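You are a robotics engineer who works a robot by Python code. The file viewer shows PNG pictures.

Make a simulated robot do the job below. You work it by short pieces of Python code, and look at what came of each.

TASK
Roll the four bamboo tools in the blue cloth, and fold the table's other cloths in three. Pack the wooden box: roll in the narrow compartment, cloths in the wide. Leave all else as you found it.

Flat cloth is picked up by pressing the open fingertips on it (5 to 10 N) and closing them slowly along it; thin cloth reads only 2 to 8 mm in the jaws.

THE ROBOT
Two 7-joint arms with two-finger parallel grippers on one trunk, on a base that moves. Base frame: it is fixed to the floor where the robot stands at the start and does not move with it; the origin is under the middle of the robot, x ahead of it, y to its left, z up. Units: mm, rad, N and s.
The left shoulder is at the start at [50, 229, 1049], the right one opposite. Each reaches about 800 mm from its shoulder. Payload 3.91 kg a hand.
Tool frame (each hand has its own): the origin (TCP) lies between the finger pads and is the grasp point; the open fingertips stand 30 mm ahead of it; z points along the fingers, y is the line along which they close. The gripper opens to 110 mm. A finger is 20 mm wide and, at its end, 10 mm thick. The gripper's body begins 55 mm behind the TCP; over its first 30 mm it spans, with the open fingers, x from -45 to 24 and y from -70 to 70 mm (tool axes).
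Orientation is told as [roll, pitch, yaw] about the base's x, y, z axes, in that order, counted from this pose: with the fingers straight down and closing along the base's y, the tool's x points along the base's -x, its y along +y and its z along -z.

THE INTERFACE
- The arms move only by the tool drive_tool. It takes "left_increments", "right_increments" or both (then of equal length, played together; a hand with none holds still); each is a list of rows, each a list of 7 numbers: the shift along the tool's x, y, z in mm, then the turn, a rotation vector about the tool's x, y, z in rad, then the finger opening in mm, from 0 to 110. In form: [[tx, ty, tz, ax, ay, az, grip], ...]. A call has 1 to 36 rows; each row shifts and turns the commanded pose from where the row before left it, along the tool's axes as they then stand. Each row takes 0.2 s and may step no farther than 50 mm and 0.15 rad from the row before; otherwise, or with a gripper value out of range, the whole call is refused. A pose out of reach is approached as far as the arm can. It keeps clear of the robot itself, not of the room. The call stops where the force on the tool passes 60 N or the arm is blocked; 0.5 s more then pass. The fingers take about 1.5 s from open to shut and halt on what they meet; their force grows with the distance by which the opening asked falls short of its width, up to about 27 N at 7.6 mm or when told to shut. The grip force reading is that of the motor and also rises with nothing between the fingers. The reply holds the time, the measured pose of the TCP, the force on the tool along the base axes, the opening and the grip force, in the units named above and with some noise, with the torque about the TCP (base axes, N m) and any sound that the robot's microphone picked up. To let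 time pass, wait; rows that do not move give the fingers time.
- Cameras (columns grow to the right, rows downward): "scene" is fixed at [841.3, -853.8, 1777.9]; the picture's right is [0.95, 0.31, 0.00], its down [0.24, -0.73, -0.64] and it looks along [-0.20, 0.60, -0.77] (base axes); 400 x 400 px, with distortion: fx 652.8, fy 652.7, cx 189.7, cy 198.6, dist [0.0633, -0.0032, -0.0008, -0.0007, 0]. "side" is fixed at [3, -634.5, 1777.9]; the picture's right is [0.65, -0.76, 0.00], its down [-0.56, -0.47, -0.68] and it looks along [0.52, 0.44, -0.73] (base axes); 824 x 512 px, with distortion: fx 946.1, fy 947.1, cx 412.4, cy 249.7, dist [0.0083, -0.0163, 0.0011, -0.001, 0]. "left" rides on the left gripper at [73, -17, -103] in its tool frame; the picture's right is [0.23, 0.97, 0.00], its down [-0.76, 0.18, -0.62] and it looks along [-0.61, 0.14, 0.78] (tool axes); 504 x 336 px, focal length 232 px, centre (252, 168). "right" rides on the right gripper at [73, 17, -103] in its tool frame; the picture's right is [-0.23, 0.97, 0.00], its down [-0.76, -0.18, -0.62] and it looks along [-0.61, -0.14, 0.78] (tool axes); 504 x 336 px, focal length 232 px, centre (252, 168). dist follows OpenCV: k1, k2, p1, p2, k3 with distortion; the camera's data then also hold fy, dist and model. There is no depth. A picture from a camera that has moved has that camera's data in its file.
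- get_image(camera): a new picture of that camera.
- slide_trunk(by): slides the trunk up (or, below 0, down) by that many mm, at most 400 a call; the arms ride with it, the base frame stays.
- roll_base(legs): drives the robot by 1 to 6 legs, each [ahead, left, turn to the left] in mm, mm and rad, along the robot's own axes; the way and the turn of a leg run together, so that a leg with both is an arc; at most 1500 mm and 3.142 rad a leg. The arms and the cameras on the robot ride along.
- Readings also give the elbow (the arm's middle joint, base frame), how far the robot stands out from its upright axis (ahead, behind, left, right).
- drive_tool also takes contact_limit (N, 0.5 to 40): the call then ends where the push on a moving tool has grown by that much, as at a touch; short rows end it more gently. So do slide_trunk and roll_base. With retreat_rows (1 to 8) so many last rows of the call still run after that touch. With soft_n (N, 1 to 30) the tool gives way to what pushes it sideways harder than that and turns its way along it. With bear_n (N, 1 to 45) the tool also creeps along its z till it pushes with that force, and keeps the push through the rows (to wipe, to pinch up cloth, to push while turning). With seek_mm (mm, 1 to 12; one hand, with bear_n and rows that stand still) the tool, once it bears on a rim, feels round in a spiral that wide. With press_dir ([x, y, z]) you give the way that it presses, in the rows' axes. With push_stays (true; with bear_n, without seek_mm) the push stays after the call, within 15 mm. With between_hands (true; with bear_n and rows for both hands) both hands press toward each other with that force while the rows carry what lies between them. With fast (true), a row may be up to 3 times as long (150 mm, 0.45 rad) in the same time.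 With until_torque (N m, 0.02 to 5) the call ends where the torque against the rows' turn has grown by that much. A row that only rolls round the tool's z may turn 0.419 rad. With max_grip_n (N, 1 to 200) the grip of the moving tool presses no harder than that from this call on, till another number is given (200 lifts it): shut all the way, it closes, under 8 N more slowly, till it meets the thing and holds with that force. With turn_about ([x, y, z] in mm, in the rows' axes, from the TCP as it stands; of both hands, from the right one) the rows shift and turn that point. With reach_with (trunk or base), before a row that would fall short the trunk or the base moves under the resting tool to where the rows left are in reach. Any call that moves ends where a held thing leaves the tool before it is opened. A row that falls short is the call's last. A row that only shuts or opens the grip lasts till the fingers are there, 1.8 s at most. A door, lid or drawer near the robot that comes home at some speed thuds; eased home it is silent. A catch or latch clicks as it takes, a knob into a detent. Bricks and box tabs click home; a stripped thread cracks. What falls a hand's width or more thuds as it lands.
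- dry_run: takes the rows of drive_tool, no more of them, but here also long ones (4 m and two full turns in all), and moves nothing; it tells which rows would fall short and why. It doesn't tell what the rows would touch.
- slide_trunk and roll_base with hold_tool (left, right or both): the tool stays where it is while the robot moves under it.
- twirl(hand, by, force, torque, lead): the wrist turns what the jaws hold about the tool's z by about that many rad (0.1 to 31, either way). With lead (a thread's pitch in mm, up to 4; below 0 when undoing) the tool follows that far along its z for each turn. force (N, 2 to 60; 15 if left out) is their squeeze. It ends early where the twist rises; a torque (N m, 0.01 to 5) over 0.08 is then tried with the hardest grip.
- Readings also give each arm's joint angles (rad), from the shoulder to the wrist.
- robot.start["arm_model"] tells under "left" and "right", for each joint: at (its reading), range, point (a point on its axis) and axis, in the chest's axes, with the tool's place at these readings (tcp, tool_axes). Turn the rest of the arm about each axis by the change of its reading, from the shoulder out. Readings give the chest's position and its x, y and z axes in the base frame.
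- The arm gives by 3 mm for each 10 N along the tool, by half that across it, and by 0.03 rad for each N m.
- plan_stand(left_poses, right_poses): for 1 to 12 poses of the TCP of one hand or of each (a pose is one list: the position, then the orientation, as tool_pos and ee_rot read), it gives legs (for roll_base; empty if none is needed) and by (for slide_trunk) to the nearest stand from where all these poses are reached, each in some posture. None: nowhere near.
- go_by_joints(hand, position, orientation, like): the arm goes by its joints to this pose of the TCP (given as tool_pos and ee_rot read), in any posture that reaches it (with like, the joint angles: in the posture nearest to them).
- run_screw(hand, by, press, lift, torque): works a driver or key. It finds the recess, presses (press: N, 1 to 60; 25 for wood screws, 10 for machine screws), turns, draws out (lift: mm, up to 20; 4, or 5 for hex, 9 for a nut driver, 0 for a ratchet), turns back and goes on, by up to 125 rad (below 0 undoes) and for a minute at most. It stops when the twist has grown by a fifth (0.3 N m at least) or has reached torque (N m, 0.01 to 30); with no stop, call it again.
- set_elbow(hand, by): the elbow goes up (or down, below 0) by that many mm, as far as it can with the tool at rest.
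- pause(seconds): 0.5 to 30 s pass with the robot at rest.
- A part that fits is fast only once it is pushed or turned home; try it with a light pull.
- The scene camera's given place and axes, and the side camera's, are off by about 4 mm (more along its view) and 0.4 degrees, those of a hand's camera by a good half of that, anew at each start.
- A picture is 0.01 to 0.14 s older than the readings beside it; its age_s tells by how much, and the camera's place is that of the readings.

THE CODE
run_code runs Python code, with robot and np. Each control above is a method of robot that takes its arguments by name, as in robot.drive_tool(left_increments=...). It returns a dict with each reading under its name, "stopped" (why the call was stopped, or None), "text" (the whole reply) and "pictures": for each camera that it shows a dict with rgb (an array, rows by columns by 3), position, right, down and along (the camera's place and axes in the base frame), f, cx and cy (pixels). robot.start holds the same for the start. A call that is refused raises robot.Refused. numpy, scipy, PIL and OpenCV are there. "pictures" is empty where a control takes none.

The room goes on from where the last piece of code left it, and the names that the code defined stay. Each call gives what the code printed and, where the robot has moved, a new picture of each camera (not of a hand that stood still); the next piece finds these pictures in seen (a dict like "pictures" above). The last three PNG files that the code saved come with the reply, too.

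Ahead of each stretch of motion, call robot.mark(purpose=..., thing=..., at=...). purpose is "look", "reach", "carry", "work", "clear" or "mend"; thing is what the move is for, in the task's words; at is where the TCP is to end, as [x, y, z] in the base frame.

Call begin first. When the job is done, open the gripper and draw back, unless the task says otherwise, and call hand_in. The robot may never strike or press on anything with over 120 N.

Request:
begin()

```text
The code runs in /workdir/runs/start0.
clock: 0.0
left_tool_pos: [494.2, 76.9, 981.4]
left_ee_rot: [-0.001, -0.003, 0.005]
left_wrist_force: [0.0, 0.0, 0.0]
left_ft_torque: [0.0, 0.0, 0.0]
left_opening: 110.0
left_gripper_force: 0.1
left_joint angles: [1.822, 0.389, -1.545, 1.443, -1.358, 1.716, -2.063]
left_elbow: [335.0, 327.9, 1122.9]
right_tool_pos: [394.4, -293.8, 1036.0]
right_ee_rot: [0.003, 0.002, -0.005]
right_wrist_force: [0.0, 0.0, 0.0]
right_ft_torque: [0.0, 0.0, 0.0]
right_opening: 110.0
right_gripper_force: 0.1
right_joint angles: [-0.354, 2.297, 0.576, 1.876, -0.894, 1.47, -2.527]
right_elbow: [140.0, -454.1, 1244.2]
trunk travel left (down, up): [-269.0, 234.0]
robot x, y, heading: [0.6, -2.1, -0.002]
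stands out: [540.0, 300.0, 390.0, 530.0]
chest position: [0.2, 0.1, 1049.2]
chest axes: [[1.0, 0.0, 0.0], [0.0, 1.0, 0.0], [0.0, 0.0, 1.0]]
at 0 s; pictures: scene, right, left, side
```

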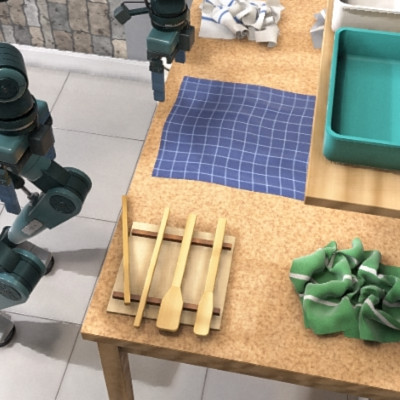

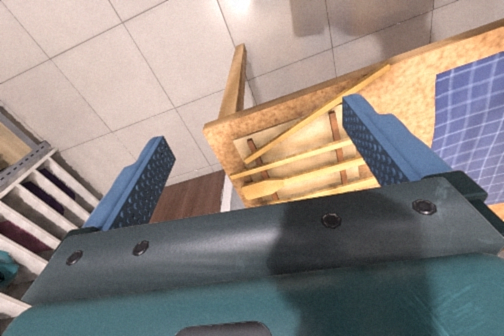

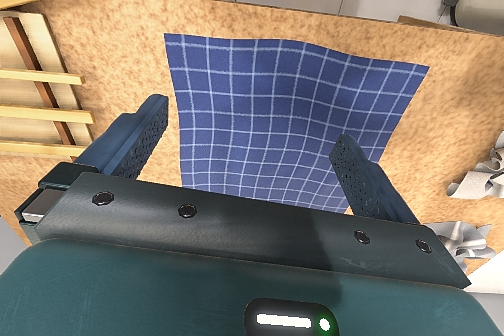

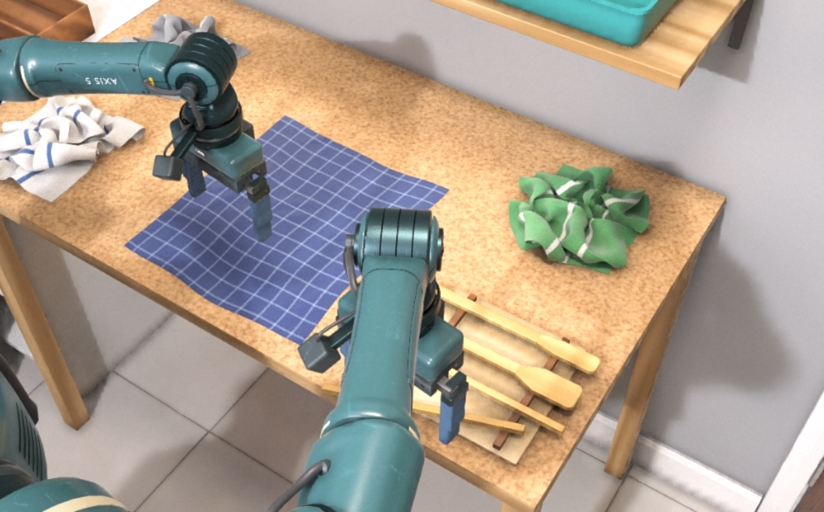

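```python
import numpy as np, cv2, json
from PIL import Image
print(robot.start.keys())
print(robot.start['text'])
for k,v in robot.start['pictures'].items():
    print(k,{a:(b if a!='rgb' else b.shape) for a,b in v.items()})
print(json.dumps(robot.start['arm_model'],default=str))
P=robot.start['pictures']
def save(rgb,name,s=1,box=None):
    im=Image.fromarray(np.asarray(rgb).astype(np.uint8))
    if box: im=im.crop(box)
    im=im.resize((int(im.width*s),int(im.height*s)),Image.LANCZOS); im.save(name)
save(P['scene']['rgb'],'a.png',3)
save(P['side']['rgb'],'b.png',2)
```

```text
dict_keys(['stopped', 'text', 'clock', 'left_tool_pos', 'left_ee_rot', 'left_wrist_force', 'left_ft_torque', 'left_opening', 'left_gripper_force', 'left_joint angles', 'left_elbow', 'right_tool_pos', 'right_ee_rot', 'right_wrist_force', 'right_ft_torque', 'right_opening', 'right_gripper_force', 'right_joint angles', 'right_elbow', 'trunk travel left (down, up)', 'robot x, y, heading', 'stands out', 'chest position', 'chest axes', 'pictures', 'arm_model'])
clock: 0.0
left_tool_pos: [494.2, 76.9, 981.4]
left_ee_rot: [-0.001, -0.003, 0.005]
left_wrist_force: [0.0, 0.0, 0.0]
left_ft_torque: [0.0, 0.0, 0.0]
left_opening: 110.0
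left_gripper_force: 0.1
left_joint angles: [1.822, 0.389, -1.545, 1.443, -1.358, 1.716, -2.063]
left_elbow: [335.0, 327.9, 1122.9]
right_tool_pos: [394.4, -293.8, 1036.0]
right_ee_rot: [0.003, 0.002, -0.005]
right_wrist_force: [0.0, 0.0, 0.0]
right_ft_torque: [0.0, 0.0, 0.0]
right_opening: 110.0
right_gripper_force: 0.1
right_joint angles: [-0.354, 2.297, 0.576, 1.876, -0.894, 1.47, -2.527]
right_elbow: [140.0, -454.1, 1244.2]
trunk travel left (down, up): [-269.0, 234.0]
robot x, y, heading: [0.6, -2.1, -0.002]
stands out: [540.0, 300.0, 390.0, 530.0]
chest position: [0.2, 0.1, 1049.2]
chest axes: [[1.0, 0.0, 0.0], [0.0, 1.0, 0.0], [0.0, 0.0, 1.0]]
scene {'position': array([ 841.3, -853.8, 1777.9]), 'right': array([0.9505, 0.3108, 0.    ]), 'down': array([ 0.2398, -0.7333, -0.6362]), 'along': array([-0.1977,  0.6047, -0.7715]), 'f': 652.8, 'cx': 189.7, 'cy': 198.6, 'fy': 652.7, 'dist': array([ 0.0633, -0.0032, -0.0008, -0.0007,  0.    ]), 'model': 'radial', 'age_s': 0.106, 'rgb': (400, 400, 3)}
right {'position': array([ 321.5, -277.2, 1139.2]), 'right': array([0.2313, 0.9729, 0.0029]), 'down': array([ 0.7608, -0.1827,  0.6227]), 'along': array([ 0.6064, -0.1418, -0.7824]), 'f': 232.0, 'cx': 252.0, 'cy': 168.0, 'age_s': 0.029, 'rgb': (336, 504, 3)}
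left {'position': array([ 420.3,   59.1, 1083.7]), 'right': array([-0.2331,  0.9724, -0.0023]), 'down': array([0.7568, 0.1829, 0.6275]), 'along': array([ 0.6107,  0.1445, -0.7785]), 'f': 232.0, 'cx': 252.0, 'cy': 168.0, 'age_s': 0.041, 'rgb': (336, 504, 3)}
side {'position': array([   3. , -634.5, 1777.9]), 'right': array([ 0.648 , -0.7617,  0.    ]), 'down': array([-0.5568, -0.4736, -0.6824]), 'along': array([ 0.5198,  0.4422, -0.731 ]), 'f': 946.1, 'cx': 412.4, 'cy': 249.7, 'fy': 947.1, 'dist': array([ 0.0083, -0.0163,  0.0011, -0.001 ,  0.    ]), 'model': 'radial', 'age_s': 0.08, 'rgb': (512, 824, 3)}
{"left": {"at": [1.82177, 0.38851, -1.54514, 1.44321, -1.35717, 1.71566, -2.0628], "range": [[-1.15192, 2.96706], [-0.40143, 2.56563], [-2.56563, 2.56563], [0.03491, 2.51327], [-2.86234, 2.86234], [-2.00713, 2.00713], [-3.00197, 3.00197]], "point": [[50.0, 164.6, 0.0], [50.0, 229.0, 0.0], [133.4, 264.2, 21.4], [335.1, 327.9, 73.6], [397.2, 254.3, 92.0], [493.4, 77.0, 122.1], [493.7, 76.9, 67.1]], "axis": [[0.0, -1.0, 0.0], [-0.2484, 0.0, 0.9687], [-0.8965, -0.3788, -0.2299], [0.2577, -0.0237, -0.9659], [-0.4716, 0.8695, -0.1472], [0.8788, 0.4772, 0.0032], [-0.0042, 0.0009, 1.0]], "slides": [false, false, false, false, false, false, false], "tcp": [494.2, 76.8, -67.9], "tool_axes": [[-1.0, -0.0054, -0.0042], [-0.0054, 1.0, -0.001], [0.0042, -0.0009, -1.0]]}, "right": {"at": [-0.35483, 2.29668, 0.57666, 1.87658, -0.89343, 1.46939, -2.52654], "range": [[-1.15192, 2.96706], [-0.40143, 2.56563], [-2.56563, 2.56563], [0.03491, 2.51327], [-2.86234, 2.86234], [-2.00713, 2.00713], [-3.00197, 3.00197]], "point": [[50.0, -164.6, 0.0], [50.0, -229.0, 0.0], [71.5, -298.6, 57.9], [140.1, -453.6, 194.8], [228.3, -410.9, 197.6], [394.6, -294.6, 177.0], [394.6, -294.4, 122.0]], "axis": [[0.0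, -1.0, 0.0], [-0.9377, 0.0, 0.3475], [0.2307, -0.7479, 0.6225], [-0.2934, 0.5565, 0.7773], [0.8153, 0.5703, -0.1006], [-0.5729, 0.8196, 0.0033], [-0.0014, 0.0031, -1.0]], "slides": [false, false, false, false, false, false, false], "tcp": [394.4, -294.0, -13.0], "tool_axes": [[-1.0, 0.005, 0.0014], [0.005, 1.0, 0.0031], [-0.0014, 0.0031, -1.0]]}}
at 0 s; pictures: a.png, b.png
```

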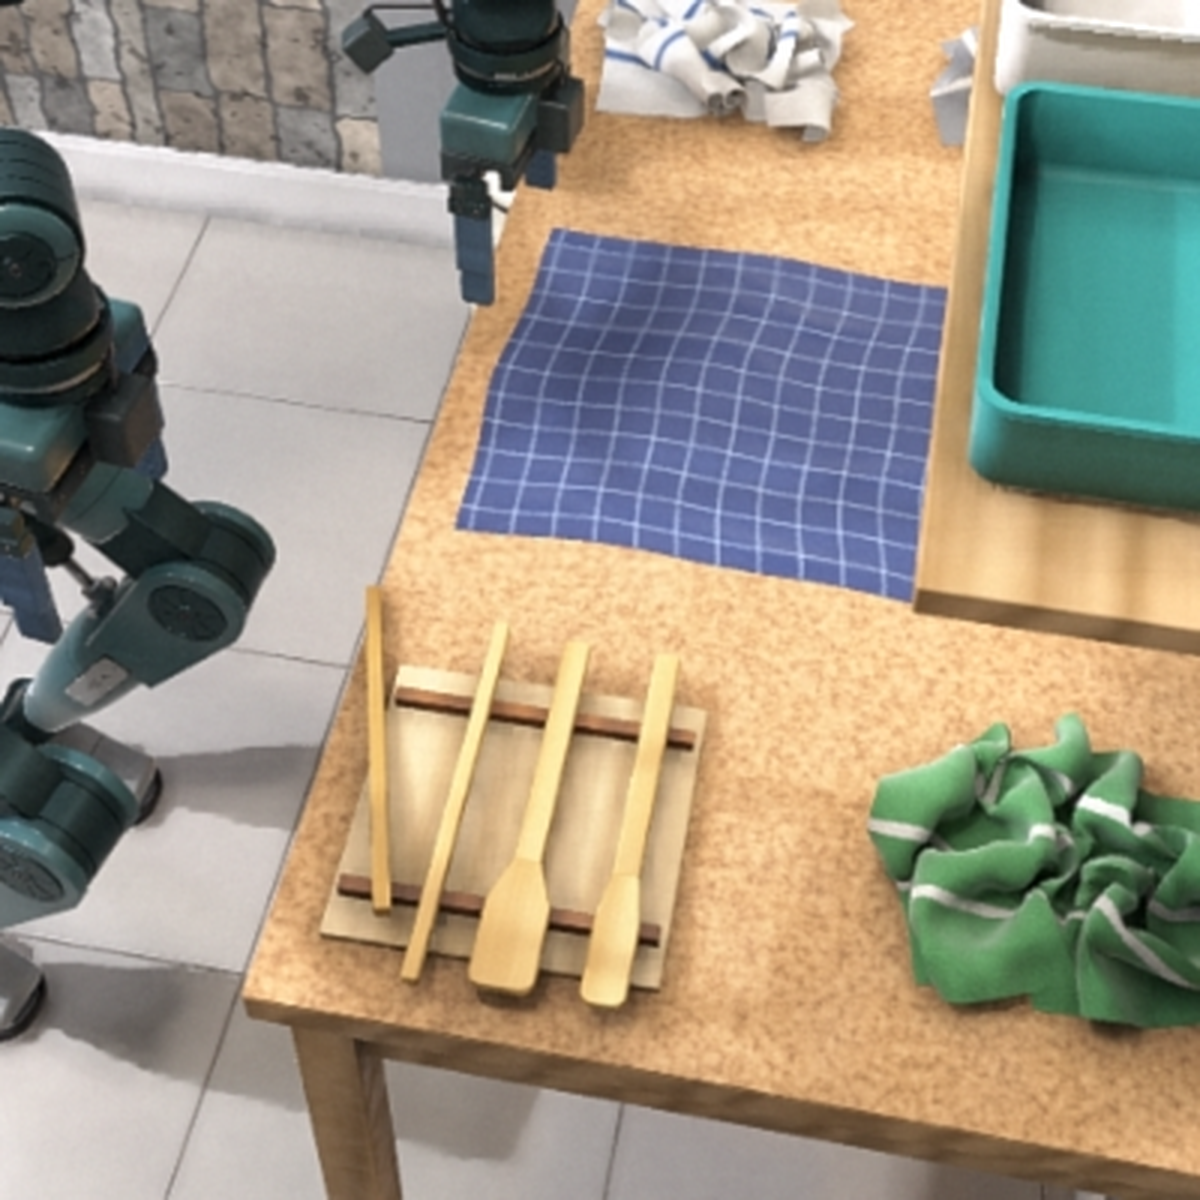

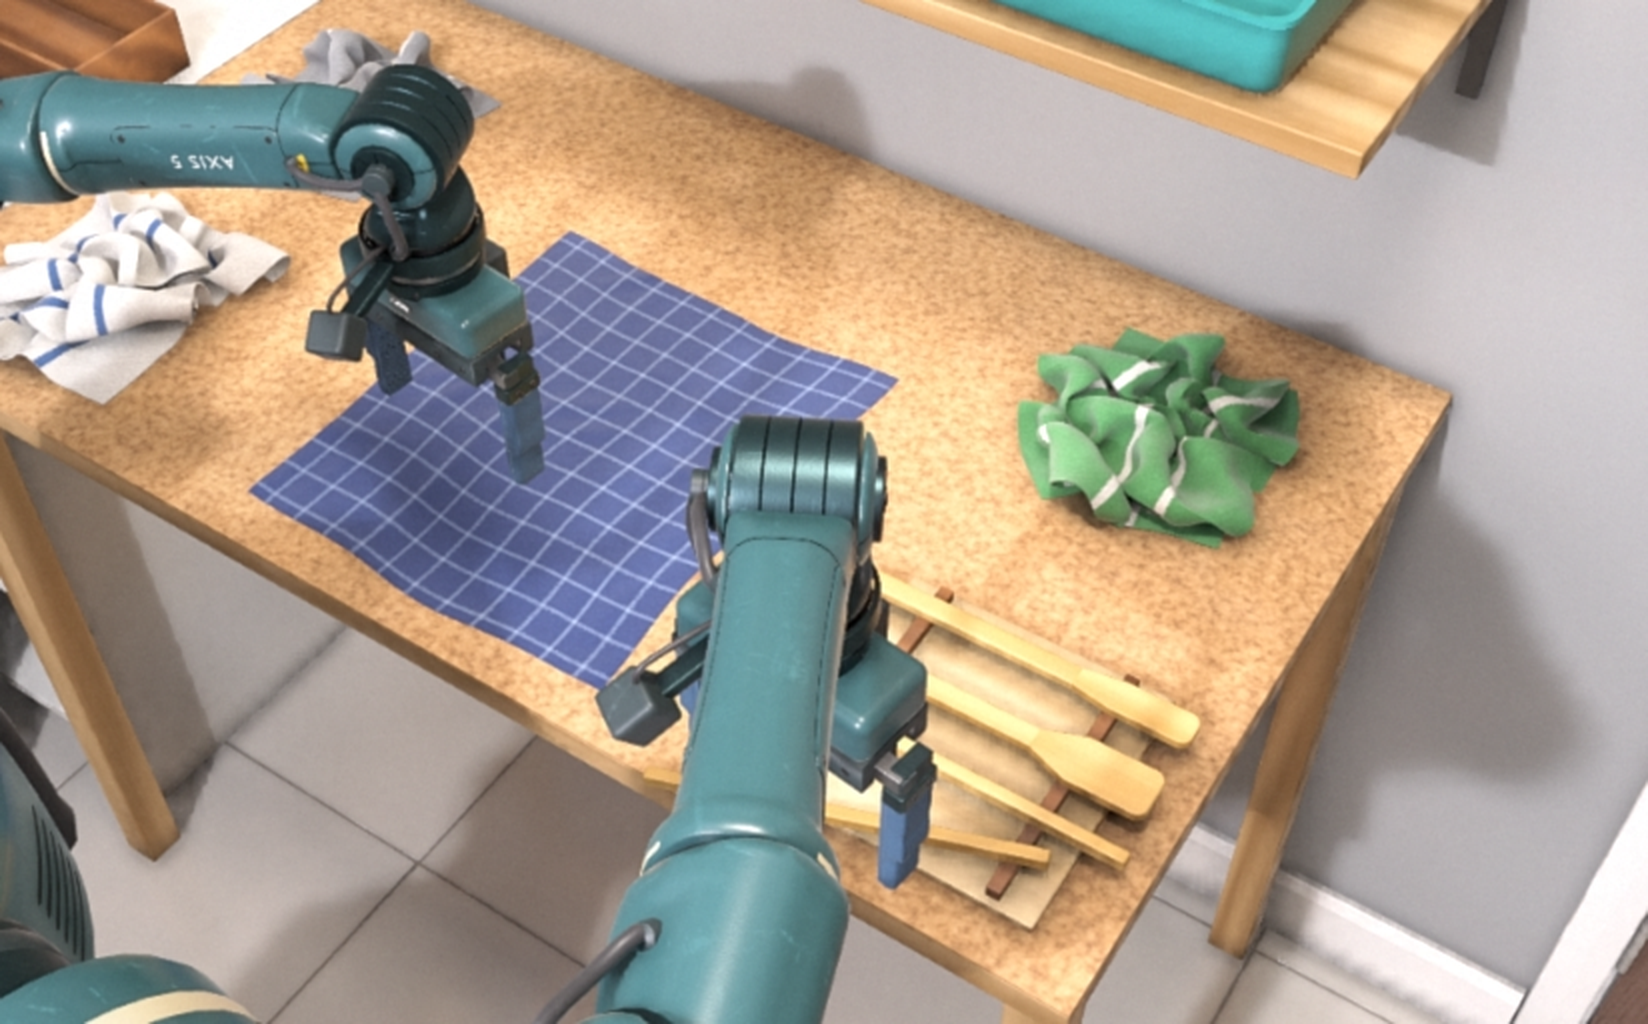

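```python
def ray(c,u,v):
    fx=c['f']; fy=c.get('fy',fx)
    if 'dist' in c:
        K=np.array([[fx,0,c['cx']],[0,fy,c['cy']],[0,0,1.]])
        p=cv2.undistortPoints(np.array([[[u,v]]],float),K,np.array(c['dist'],float))[0,0]
    else: p=[(u-c['cx'])/fx,(v-c['cy'])/fy]
    d=np.array(c['right'])*p[0]+np.array(c['down'])*p[1]+np.array(c['along'])
    return np.array(c['position'],float),d/np.linalg.norm(d)
def onz(c,u,v,z):
    o,d=ray(c,u,v); return o+d*(z-o[2])/d[2]
def tri(*obs):
    A=np.zeros((3,3));b=np.zeros(3);rs=[]
    for c,u,v in obs:
        o,d=ray(c,u,v);M=np.eye(3)-np.outer(d,d);A+=M;b+=M@o;rs.append((o,M))
    p=np.linalg.solve(A,b)
    return p.round(1),[round(float(np.linalg.norm(M@(p-o))),1) for o,M in rs]
def proj(c,pts):
    pts=np.atleast_2d(np.array(pts,float))-np.array(c['position'])
    z=pts@np.array(c['along']); x=pts@np.array(c['right'])/z; y=pts@np.array(c['down'])/z
    if 'dist' in c:
        k1,k2,p1,p2,k3=c['dist']; r2=x*x+y*y; f=1+k1*r2+k2*r2**2+k3*r2**3
        x,y=x*f+2*p1*x*y+p2*(r2+2*x*x), y*f+p1*(r2+2*y*y)+2*p2*x*y
    uv=np.stack([c['f']*x+c['cx'],c.get('fy',c['f'])*y+c['cy']],1)
    uv[z<=0]=-1e4
    return uv
S,D,L,R=P['scene'],P['side'],P['left'],P['right']
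print('blue near-left',tri((S,553/3,229/3),(D,250/2,490/2),(L,430,66)))
print('blue near-right',tri((S,457/3,527/3),(L,164,33),(R,436,73)))
print('table near right',tri((S,245/3,998/3),(D,1068/2,1015/2),(R,204,125)))
print('tray corner',tri((S,321/3,934/3),(D,1033/2,927/2)))
print('stick end',tri((S,411/3,975/3),(D,1126/2,858/2)))
save(L['rgb'],'a.png',3);save(R['rgb'],'b.png',3)
```

```text
blue near-left (array([452.2, 299.7, 766.8]), [5.5, 4.4, 3.1])
blue near-right (array([490.8, -30.1, 773. ]), [1.6, 0.7, 1.9])
table near right (array([ 497.4, -401.5,  769.6]), [2.5, 4.5, 5.0])
tray corner (array([ 527.9, -352.8,  778.1]), [2.5, 2.5])
stick end (array([ 591.9, -372.4,  798.2]), [1.5, 1.5])
at 0 s; pictures: a.png, b.png
```

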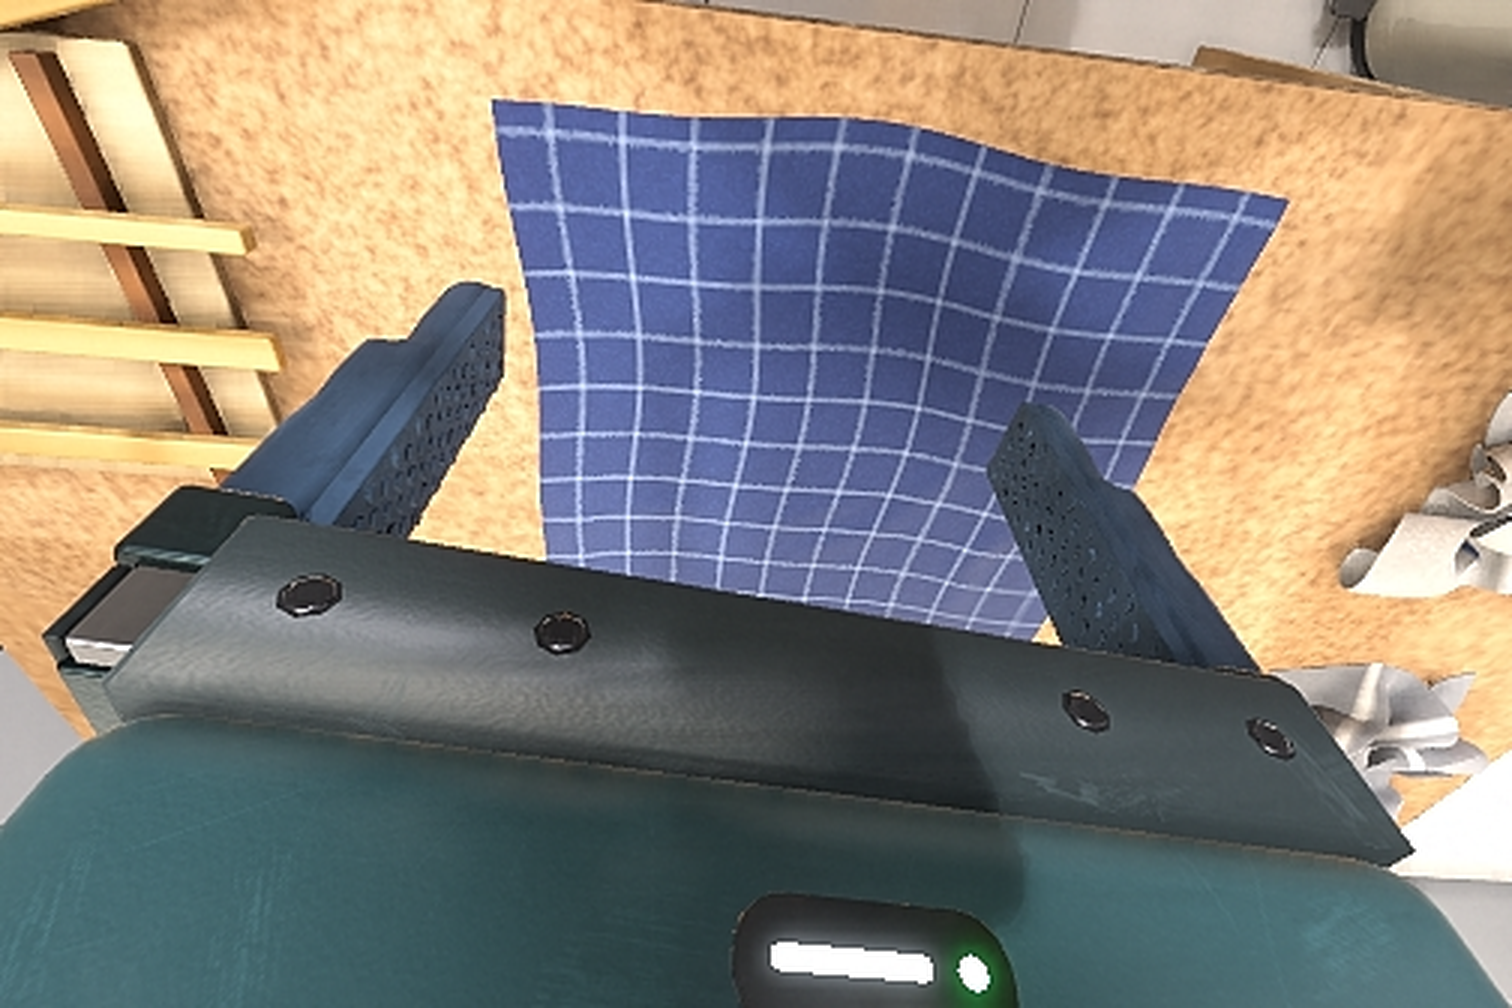

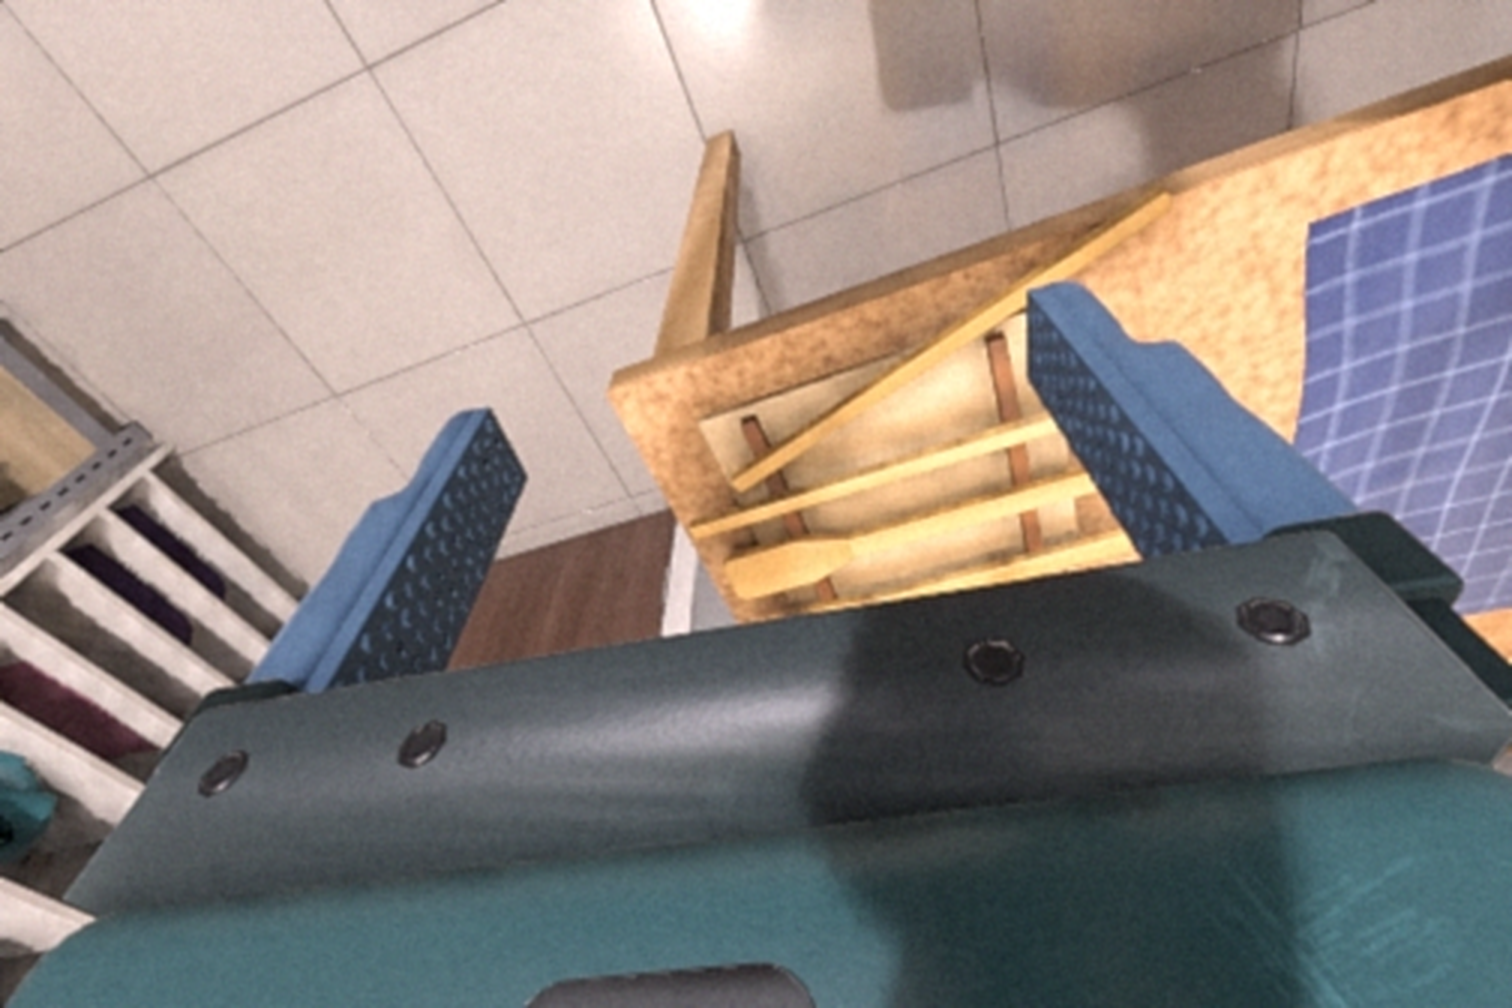

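```python
ZT=770.
def ortho(c,x0,x1,y0,y1,z=None,s=1.0,grid=100,name=None,pts=None):
    # picture: up = +x, left = +y
    if z is None: z=ZT
    H=int((x1-x0)*s);W=int((y1-y0)*s)
    xs=x1-(np.arange(H)+.5)/s; ys=y1-(np.arange(W)+.5)/s
    X,Y=np.meshgrid(xs,ys,indexing='ij')
    uv=proj(c,np.stack([X.ravel(),Y.ravel(),np.full(X.size,z)],1)).astype(np.float32)
    im=cv2.remap(np.ascontiguousarray(c['rgb']).astype(np.uint8),uv[:,0].reshape(H,W),uv[:,1].reshape(H,W),cv2.INTER_CUBIC)
    if grid:
        ov=im.copy()
        for x in range(int(np.ceil(x0/grid))*grid,int(x1)+1,grid):
            r=int((x1-x)*s);cv2.line(ov,(0,r),(W,r),(255,0,0),1)
        for y in range(int(np.ceil(y0/grid))*grid,int(y1)+1,grid):
            q=int((y1-y)*s);cv2.line(ov,(q,0),(q,H),(255,0,0),1)
        im=cv2.addWeighted(ov,.35,im,.65,0)
        for x in range(int(np.ceil(x0/grid))*grid,int(x1)+1,grid):
            r=int((x1-x)*s);cv2.putText(im,str(x),(2,r-2),0,.45,(255,255,0),1,cv2.LINE_AA)
        for y in range(int(np.ceil(y0/grid))*grid,int(y1)+1,grid):
            q=int((y1-y)*s);cv2.putText(im,str(y),(q+2,12),0,.45,(255,255,0),1,cv2.LINE_AA)
    if pts is not None:
        for p in pts: cv2.circle(im,(int((y1-p[1])*s),int((x1-p[0])*s)),4,(255,0,255),1,cv2.LINE_AA)
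    if name: Image.fromarray(im).save(name)
    return im
ortho(D,300,1200,-500,1200,s=1,name='a.png');ortho(S,300,1200,-500,1200,s=1,name='b.png');ortho(L,300,1200,-500,1200,s=1,name='c.png')
```

```text
at 0 s; pictures: a.png, b.png, c.png
```

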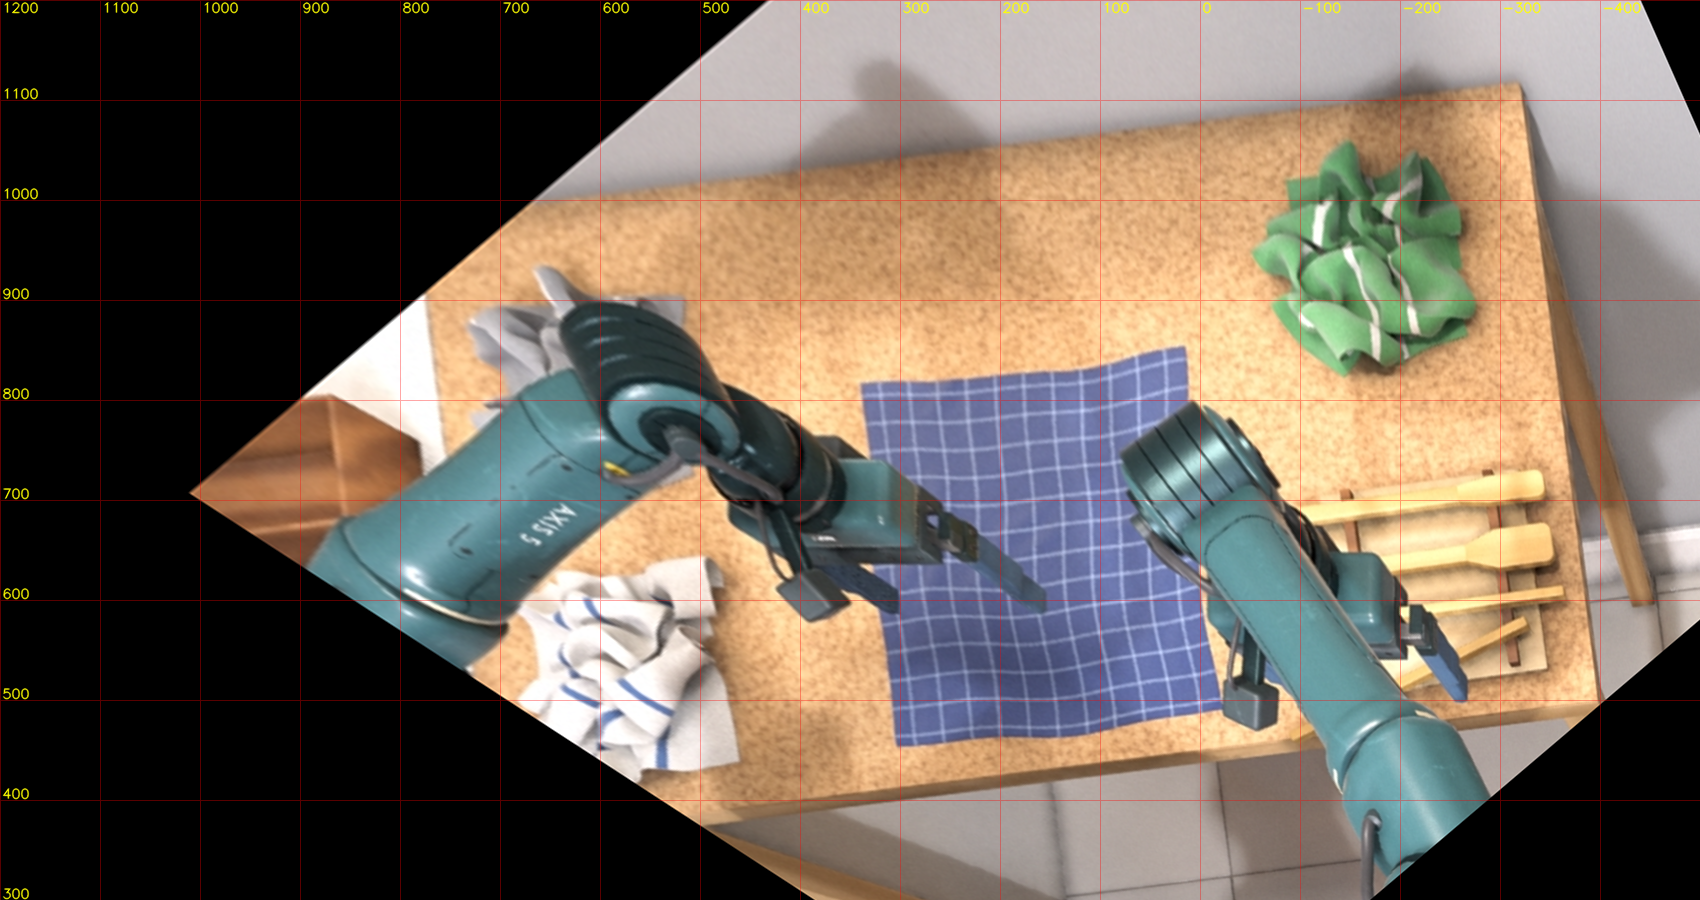

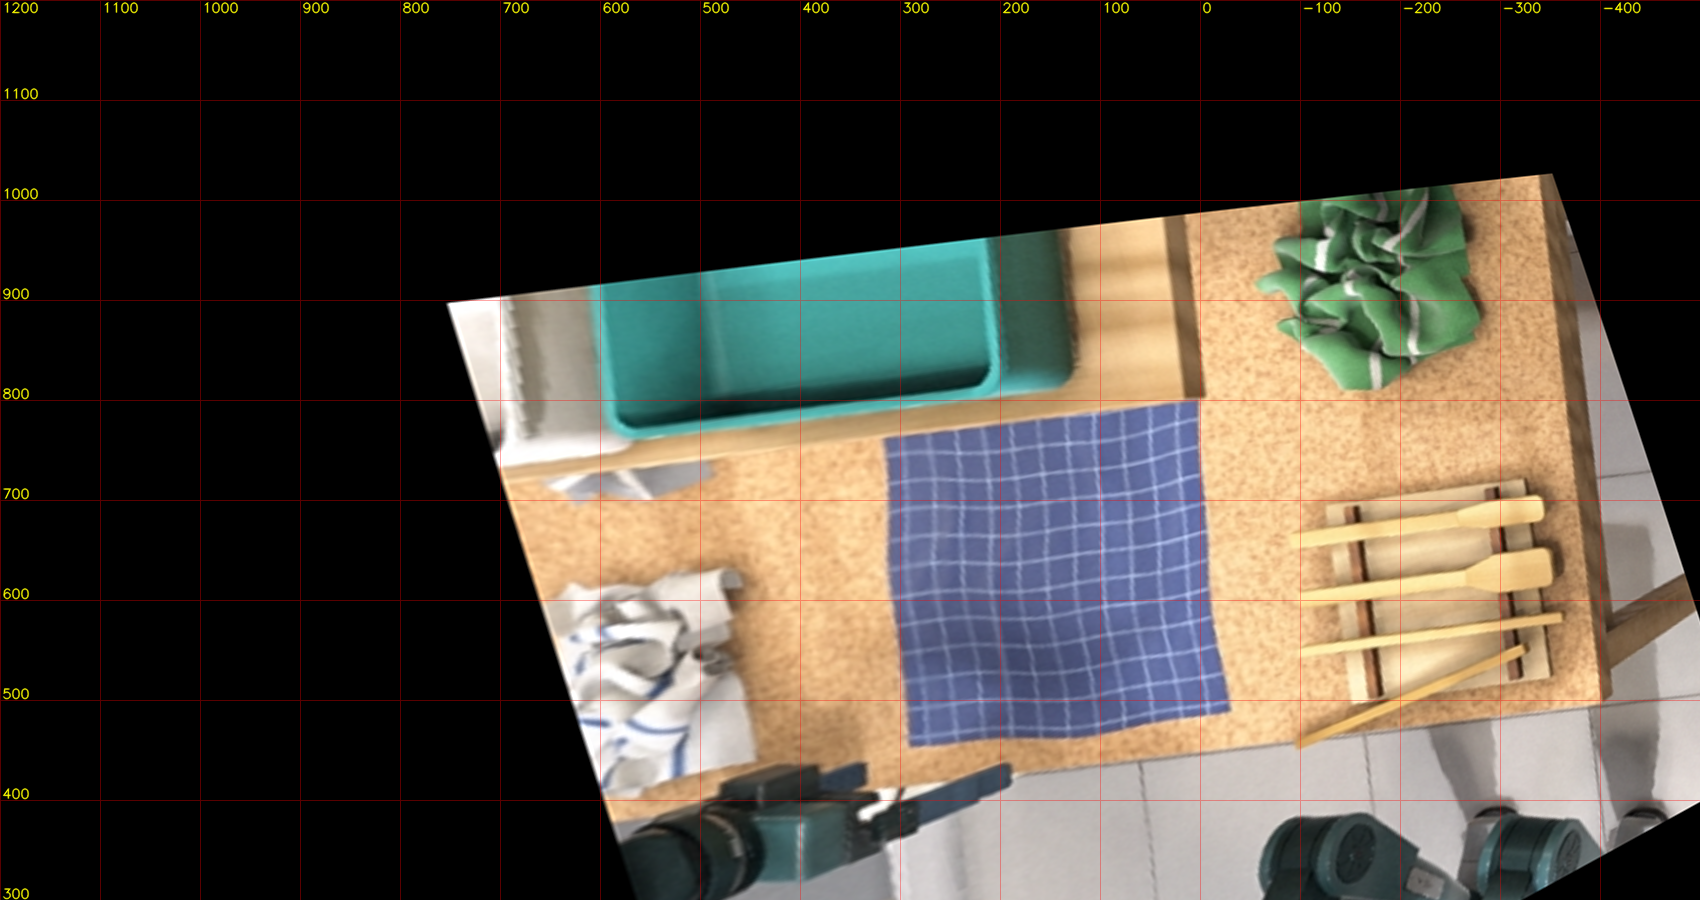

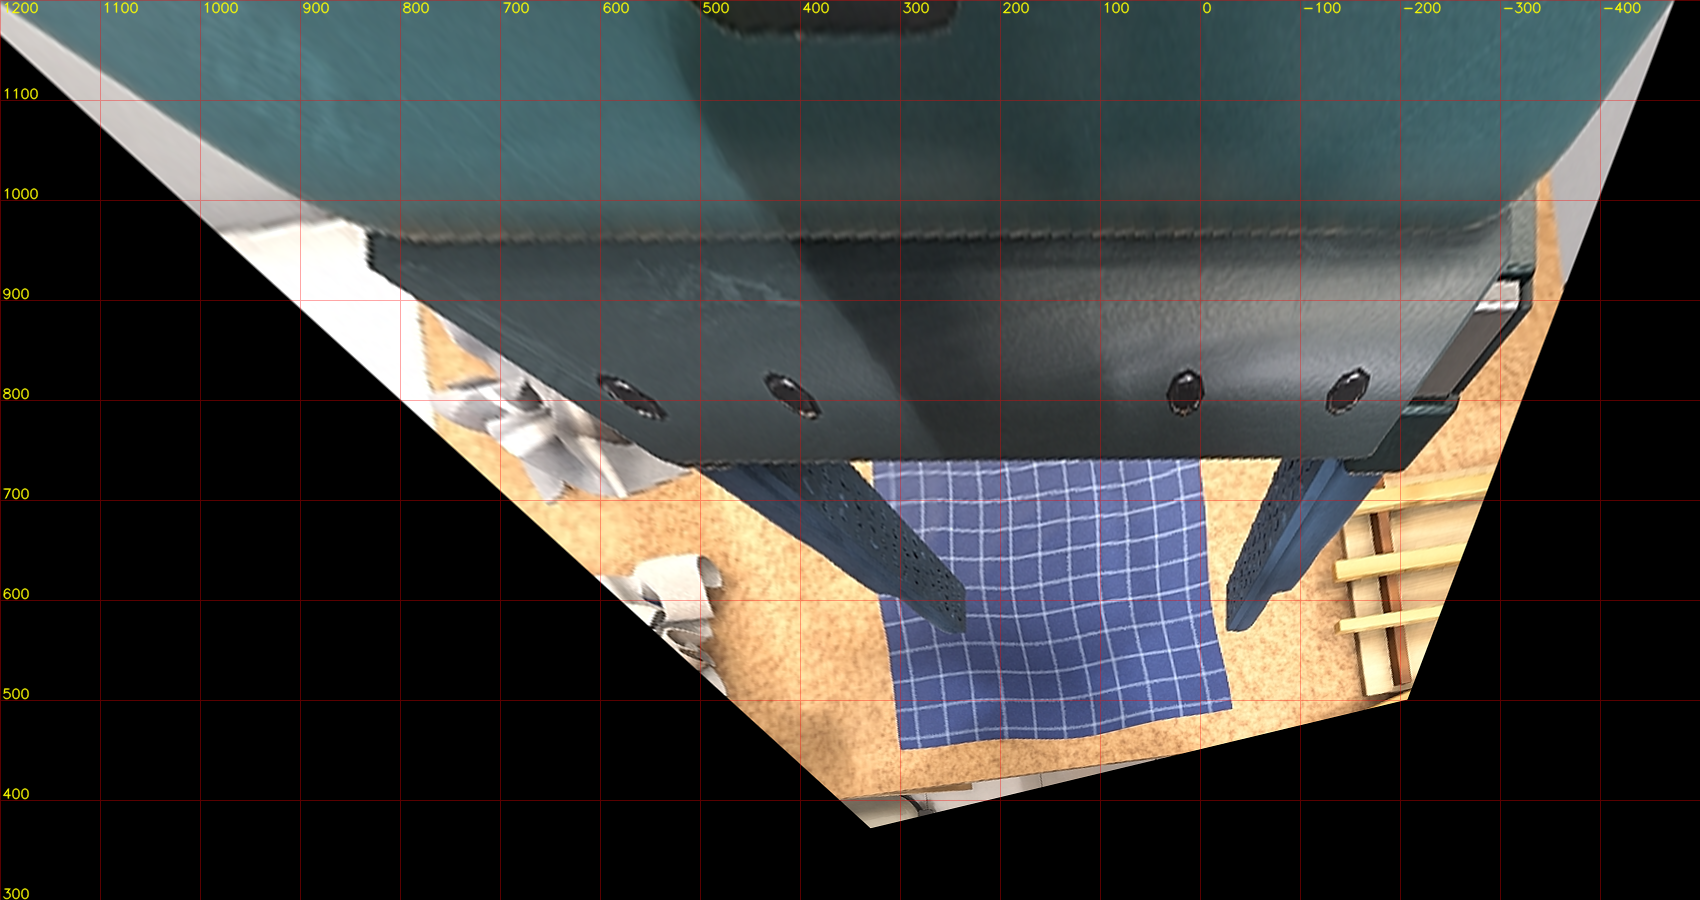

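```python
print('shelf top corner',tri((S,916/3,591/3),(D,1364/2,152/2)))
print('shelf bottom corner',tri((S,914/3,611/3),(D,1358/2,177/2)))
print('far table corner',onz(D,1451/2,397/2,770))
print('spat1 head',tri((S,603/3,1000/3),(D,1194/2,730/2)))
print('spat2 head',tri((S,500/3,988/3),(D,1156/2,795/2)))
print('stick0 right end',tri((S,382/3,909/3),(D,1047/2,856/2),(R,738/3,483/3)))
print('stick0 left end',tri((S,373/3,588/3),(D,645/2,777/2),(R,1168/3,200/3)))
print('stick1 left end',tri((S,501/3,622/3),(L,245/3,238/3)))
print('spat2 left end',tri((S,577/3,644/3),(L,275/3,350/3)))
save(D['rgb'],'a.png',6,(0,0,260,130))
save(S['rgb'],'b.png',7,(90,180,260,350))
save(D['rgb'],'c.png',5,(400,260,640,480))
```

```text
shelf top corner (array([ 817.8, -321.7, 1163.6]), [3.3, 3.3])
shelf bottom corner (array([ 818.3, -320.8, 1147.8]), [2.0, 2.0])
far table corner [1113.25484106 -321.26511174  770.        ]
spat1 head (array([ 698.5, -352.7,  797.6]), [2.3, 2.3])
spat2 head (array([ 641.7, -362.2,  796.7]), [3.1, 3.1])
stick0 right end (array([ 560.8, -341.1,  805.3]), [2.7, 5.4, 3.4])
stick0 left end (array([ 459.3, -100.6,  777.1]), [2.4, 3.4, 3.4])
stick1 left end (array([ 556.9, -120.3,  799.3]), [1.3, 1.3])
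spat2 left end (array([ 608.2, -119.7,  796.5]), [1.7, 1.7])
at 0 s; pictures: a.png, b.png, c.png
```

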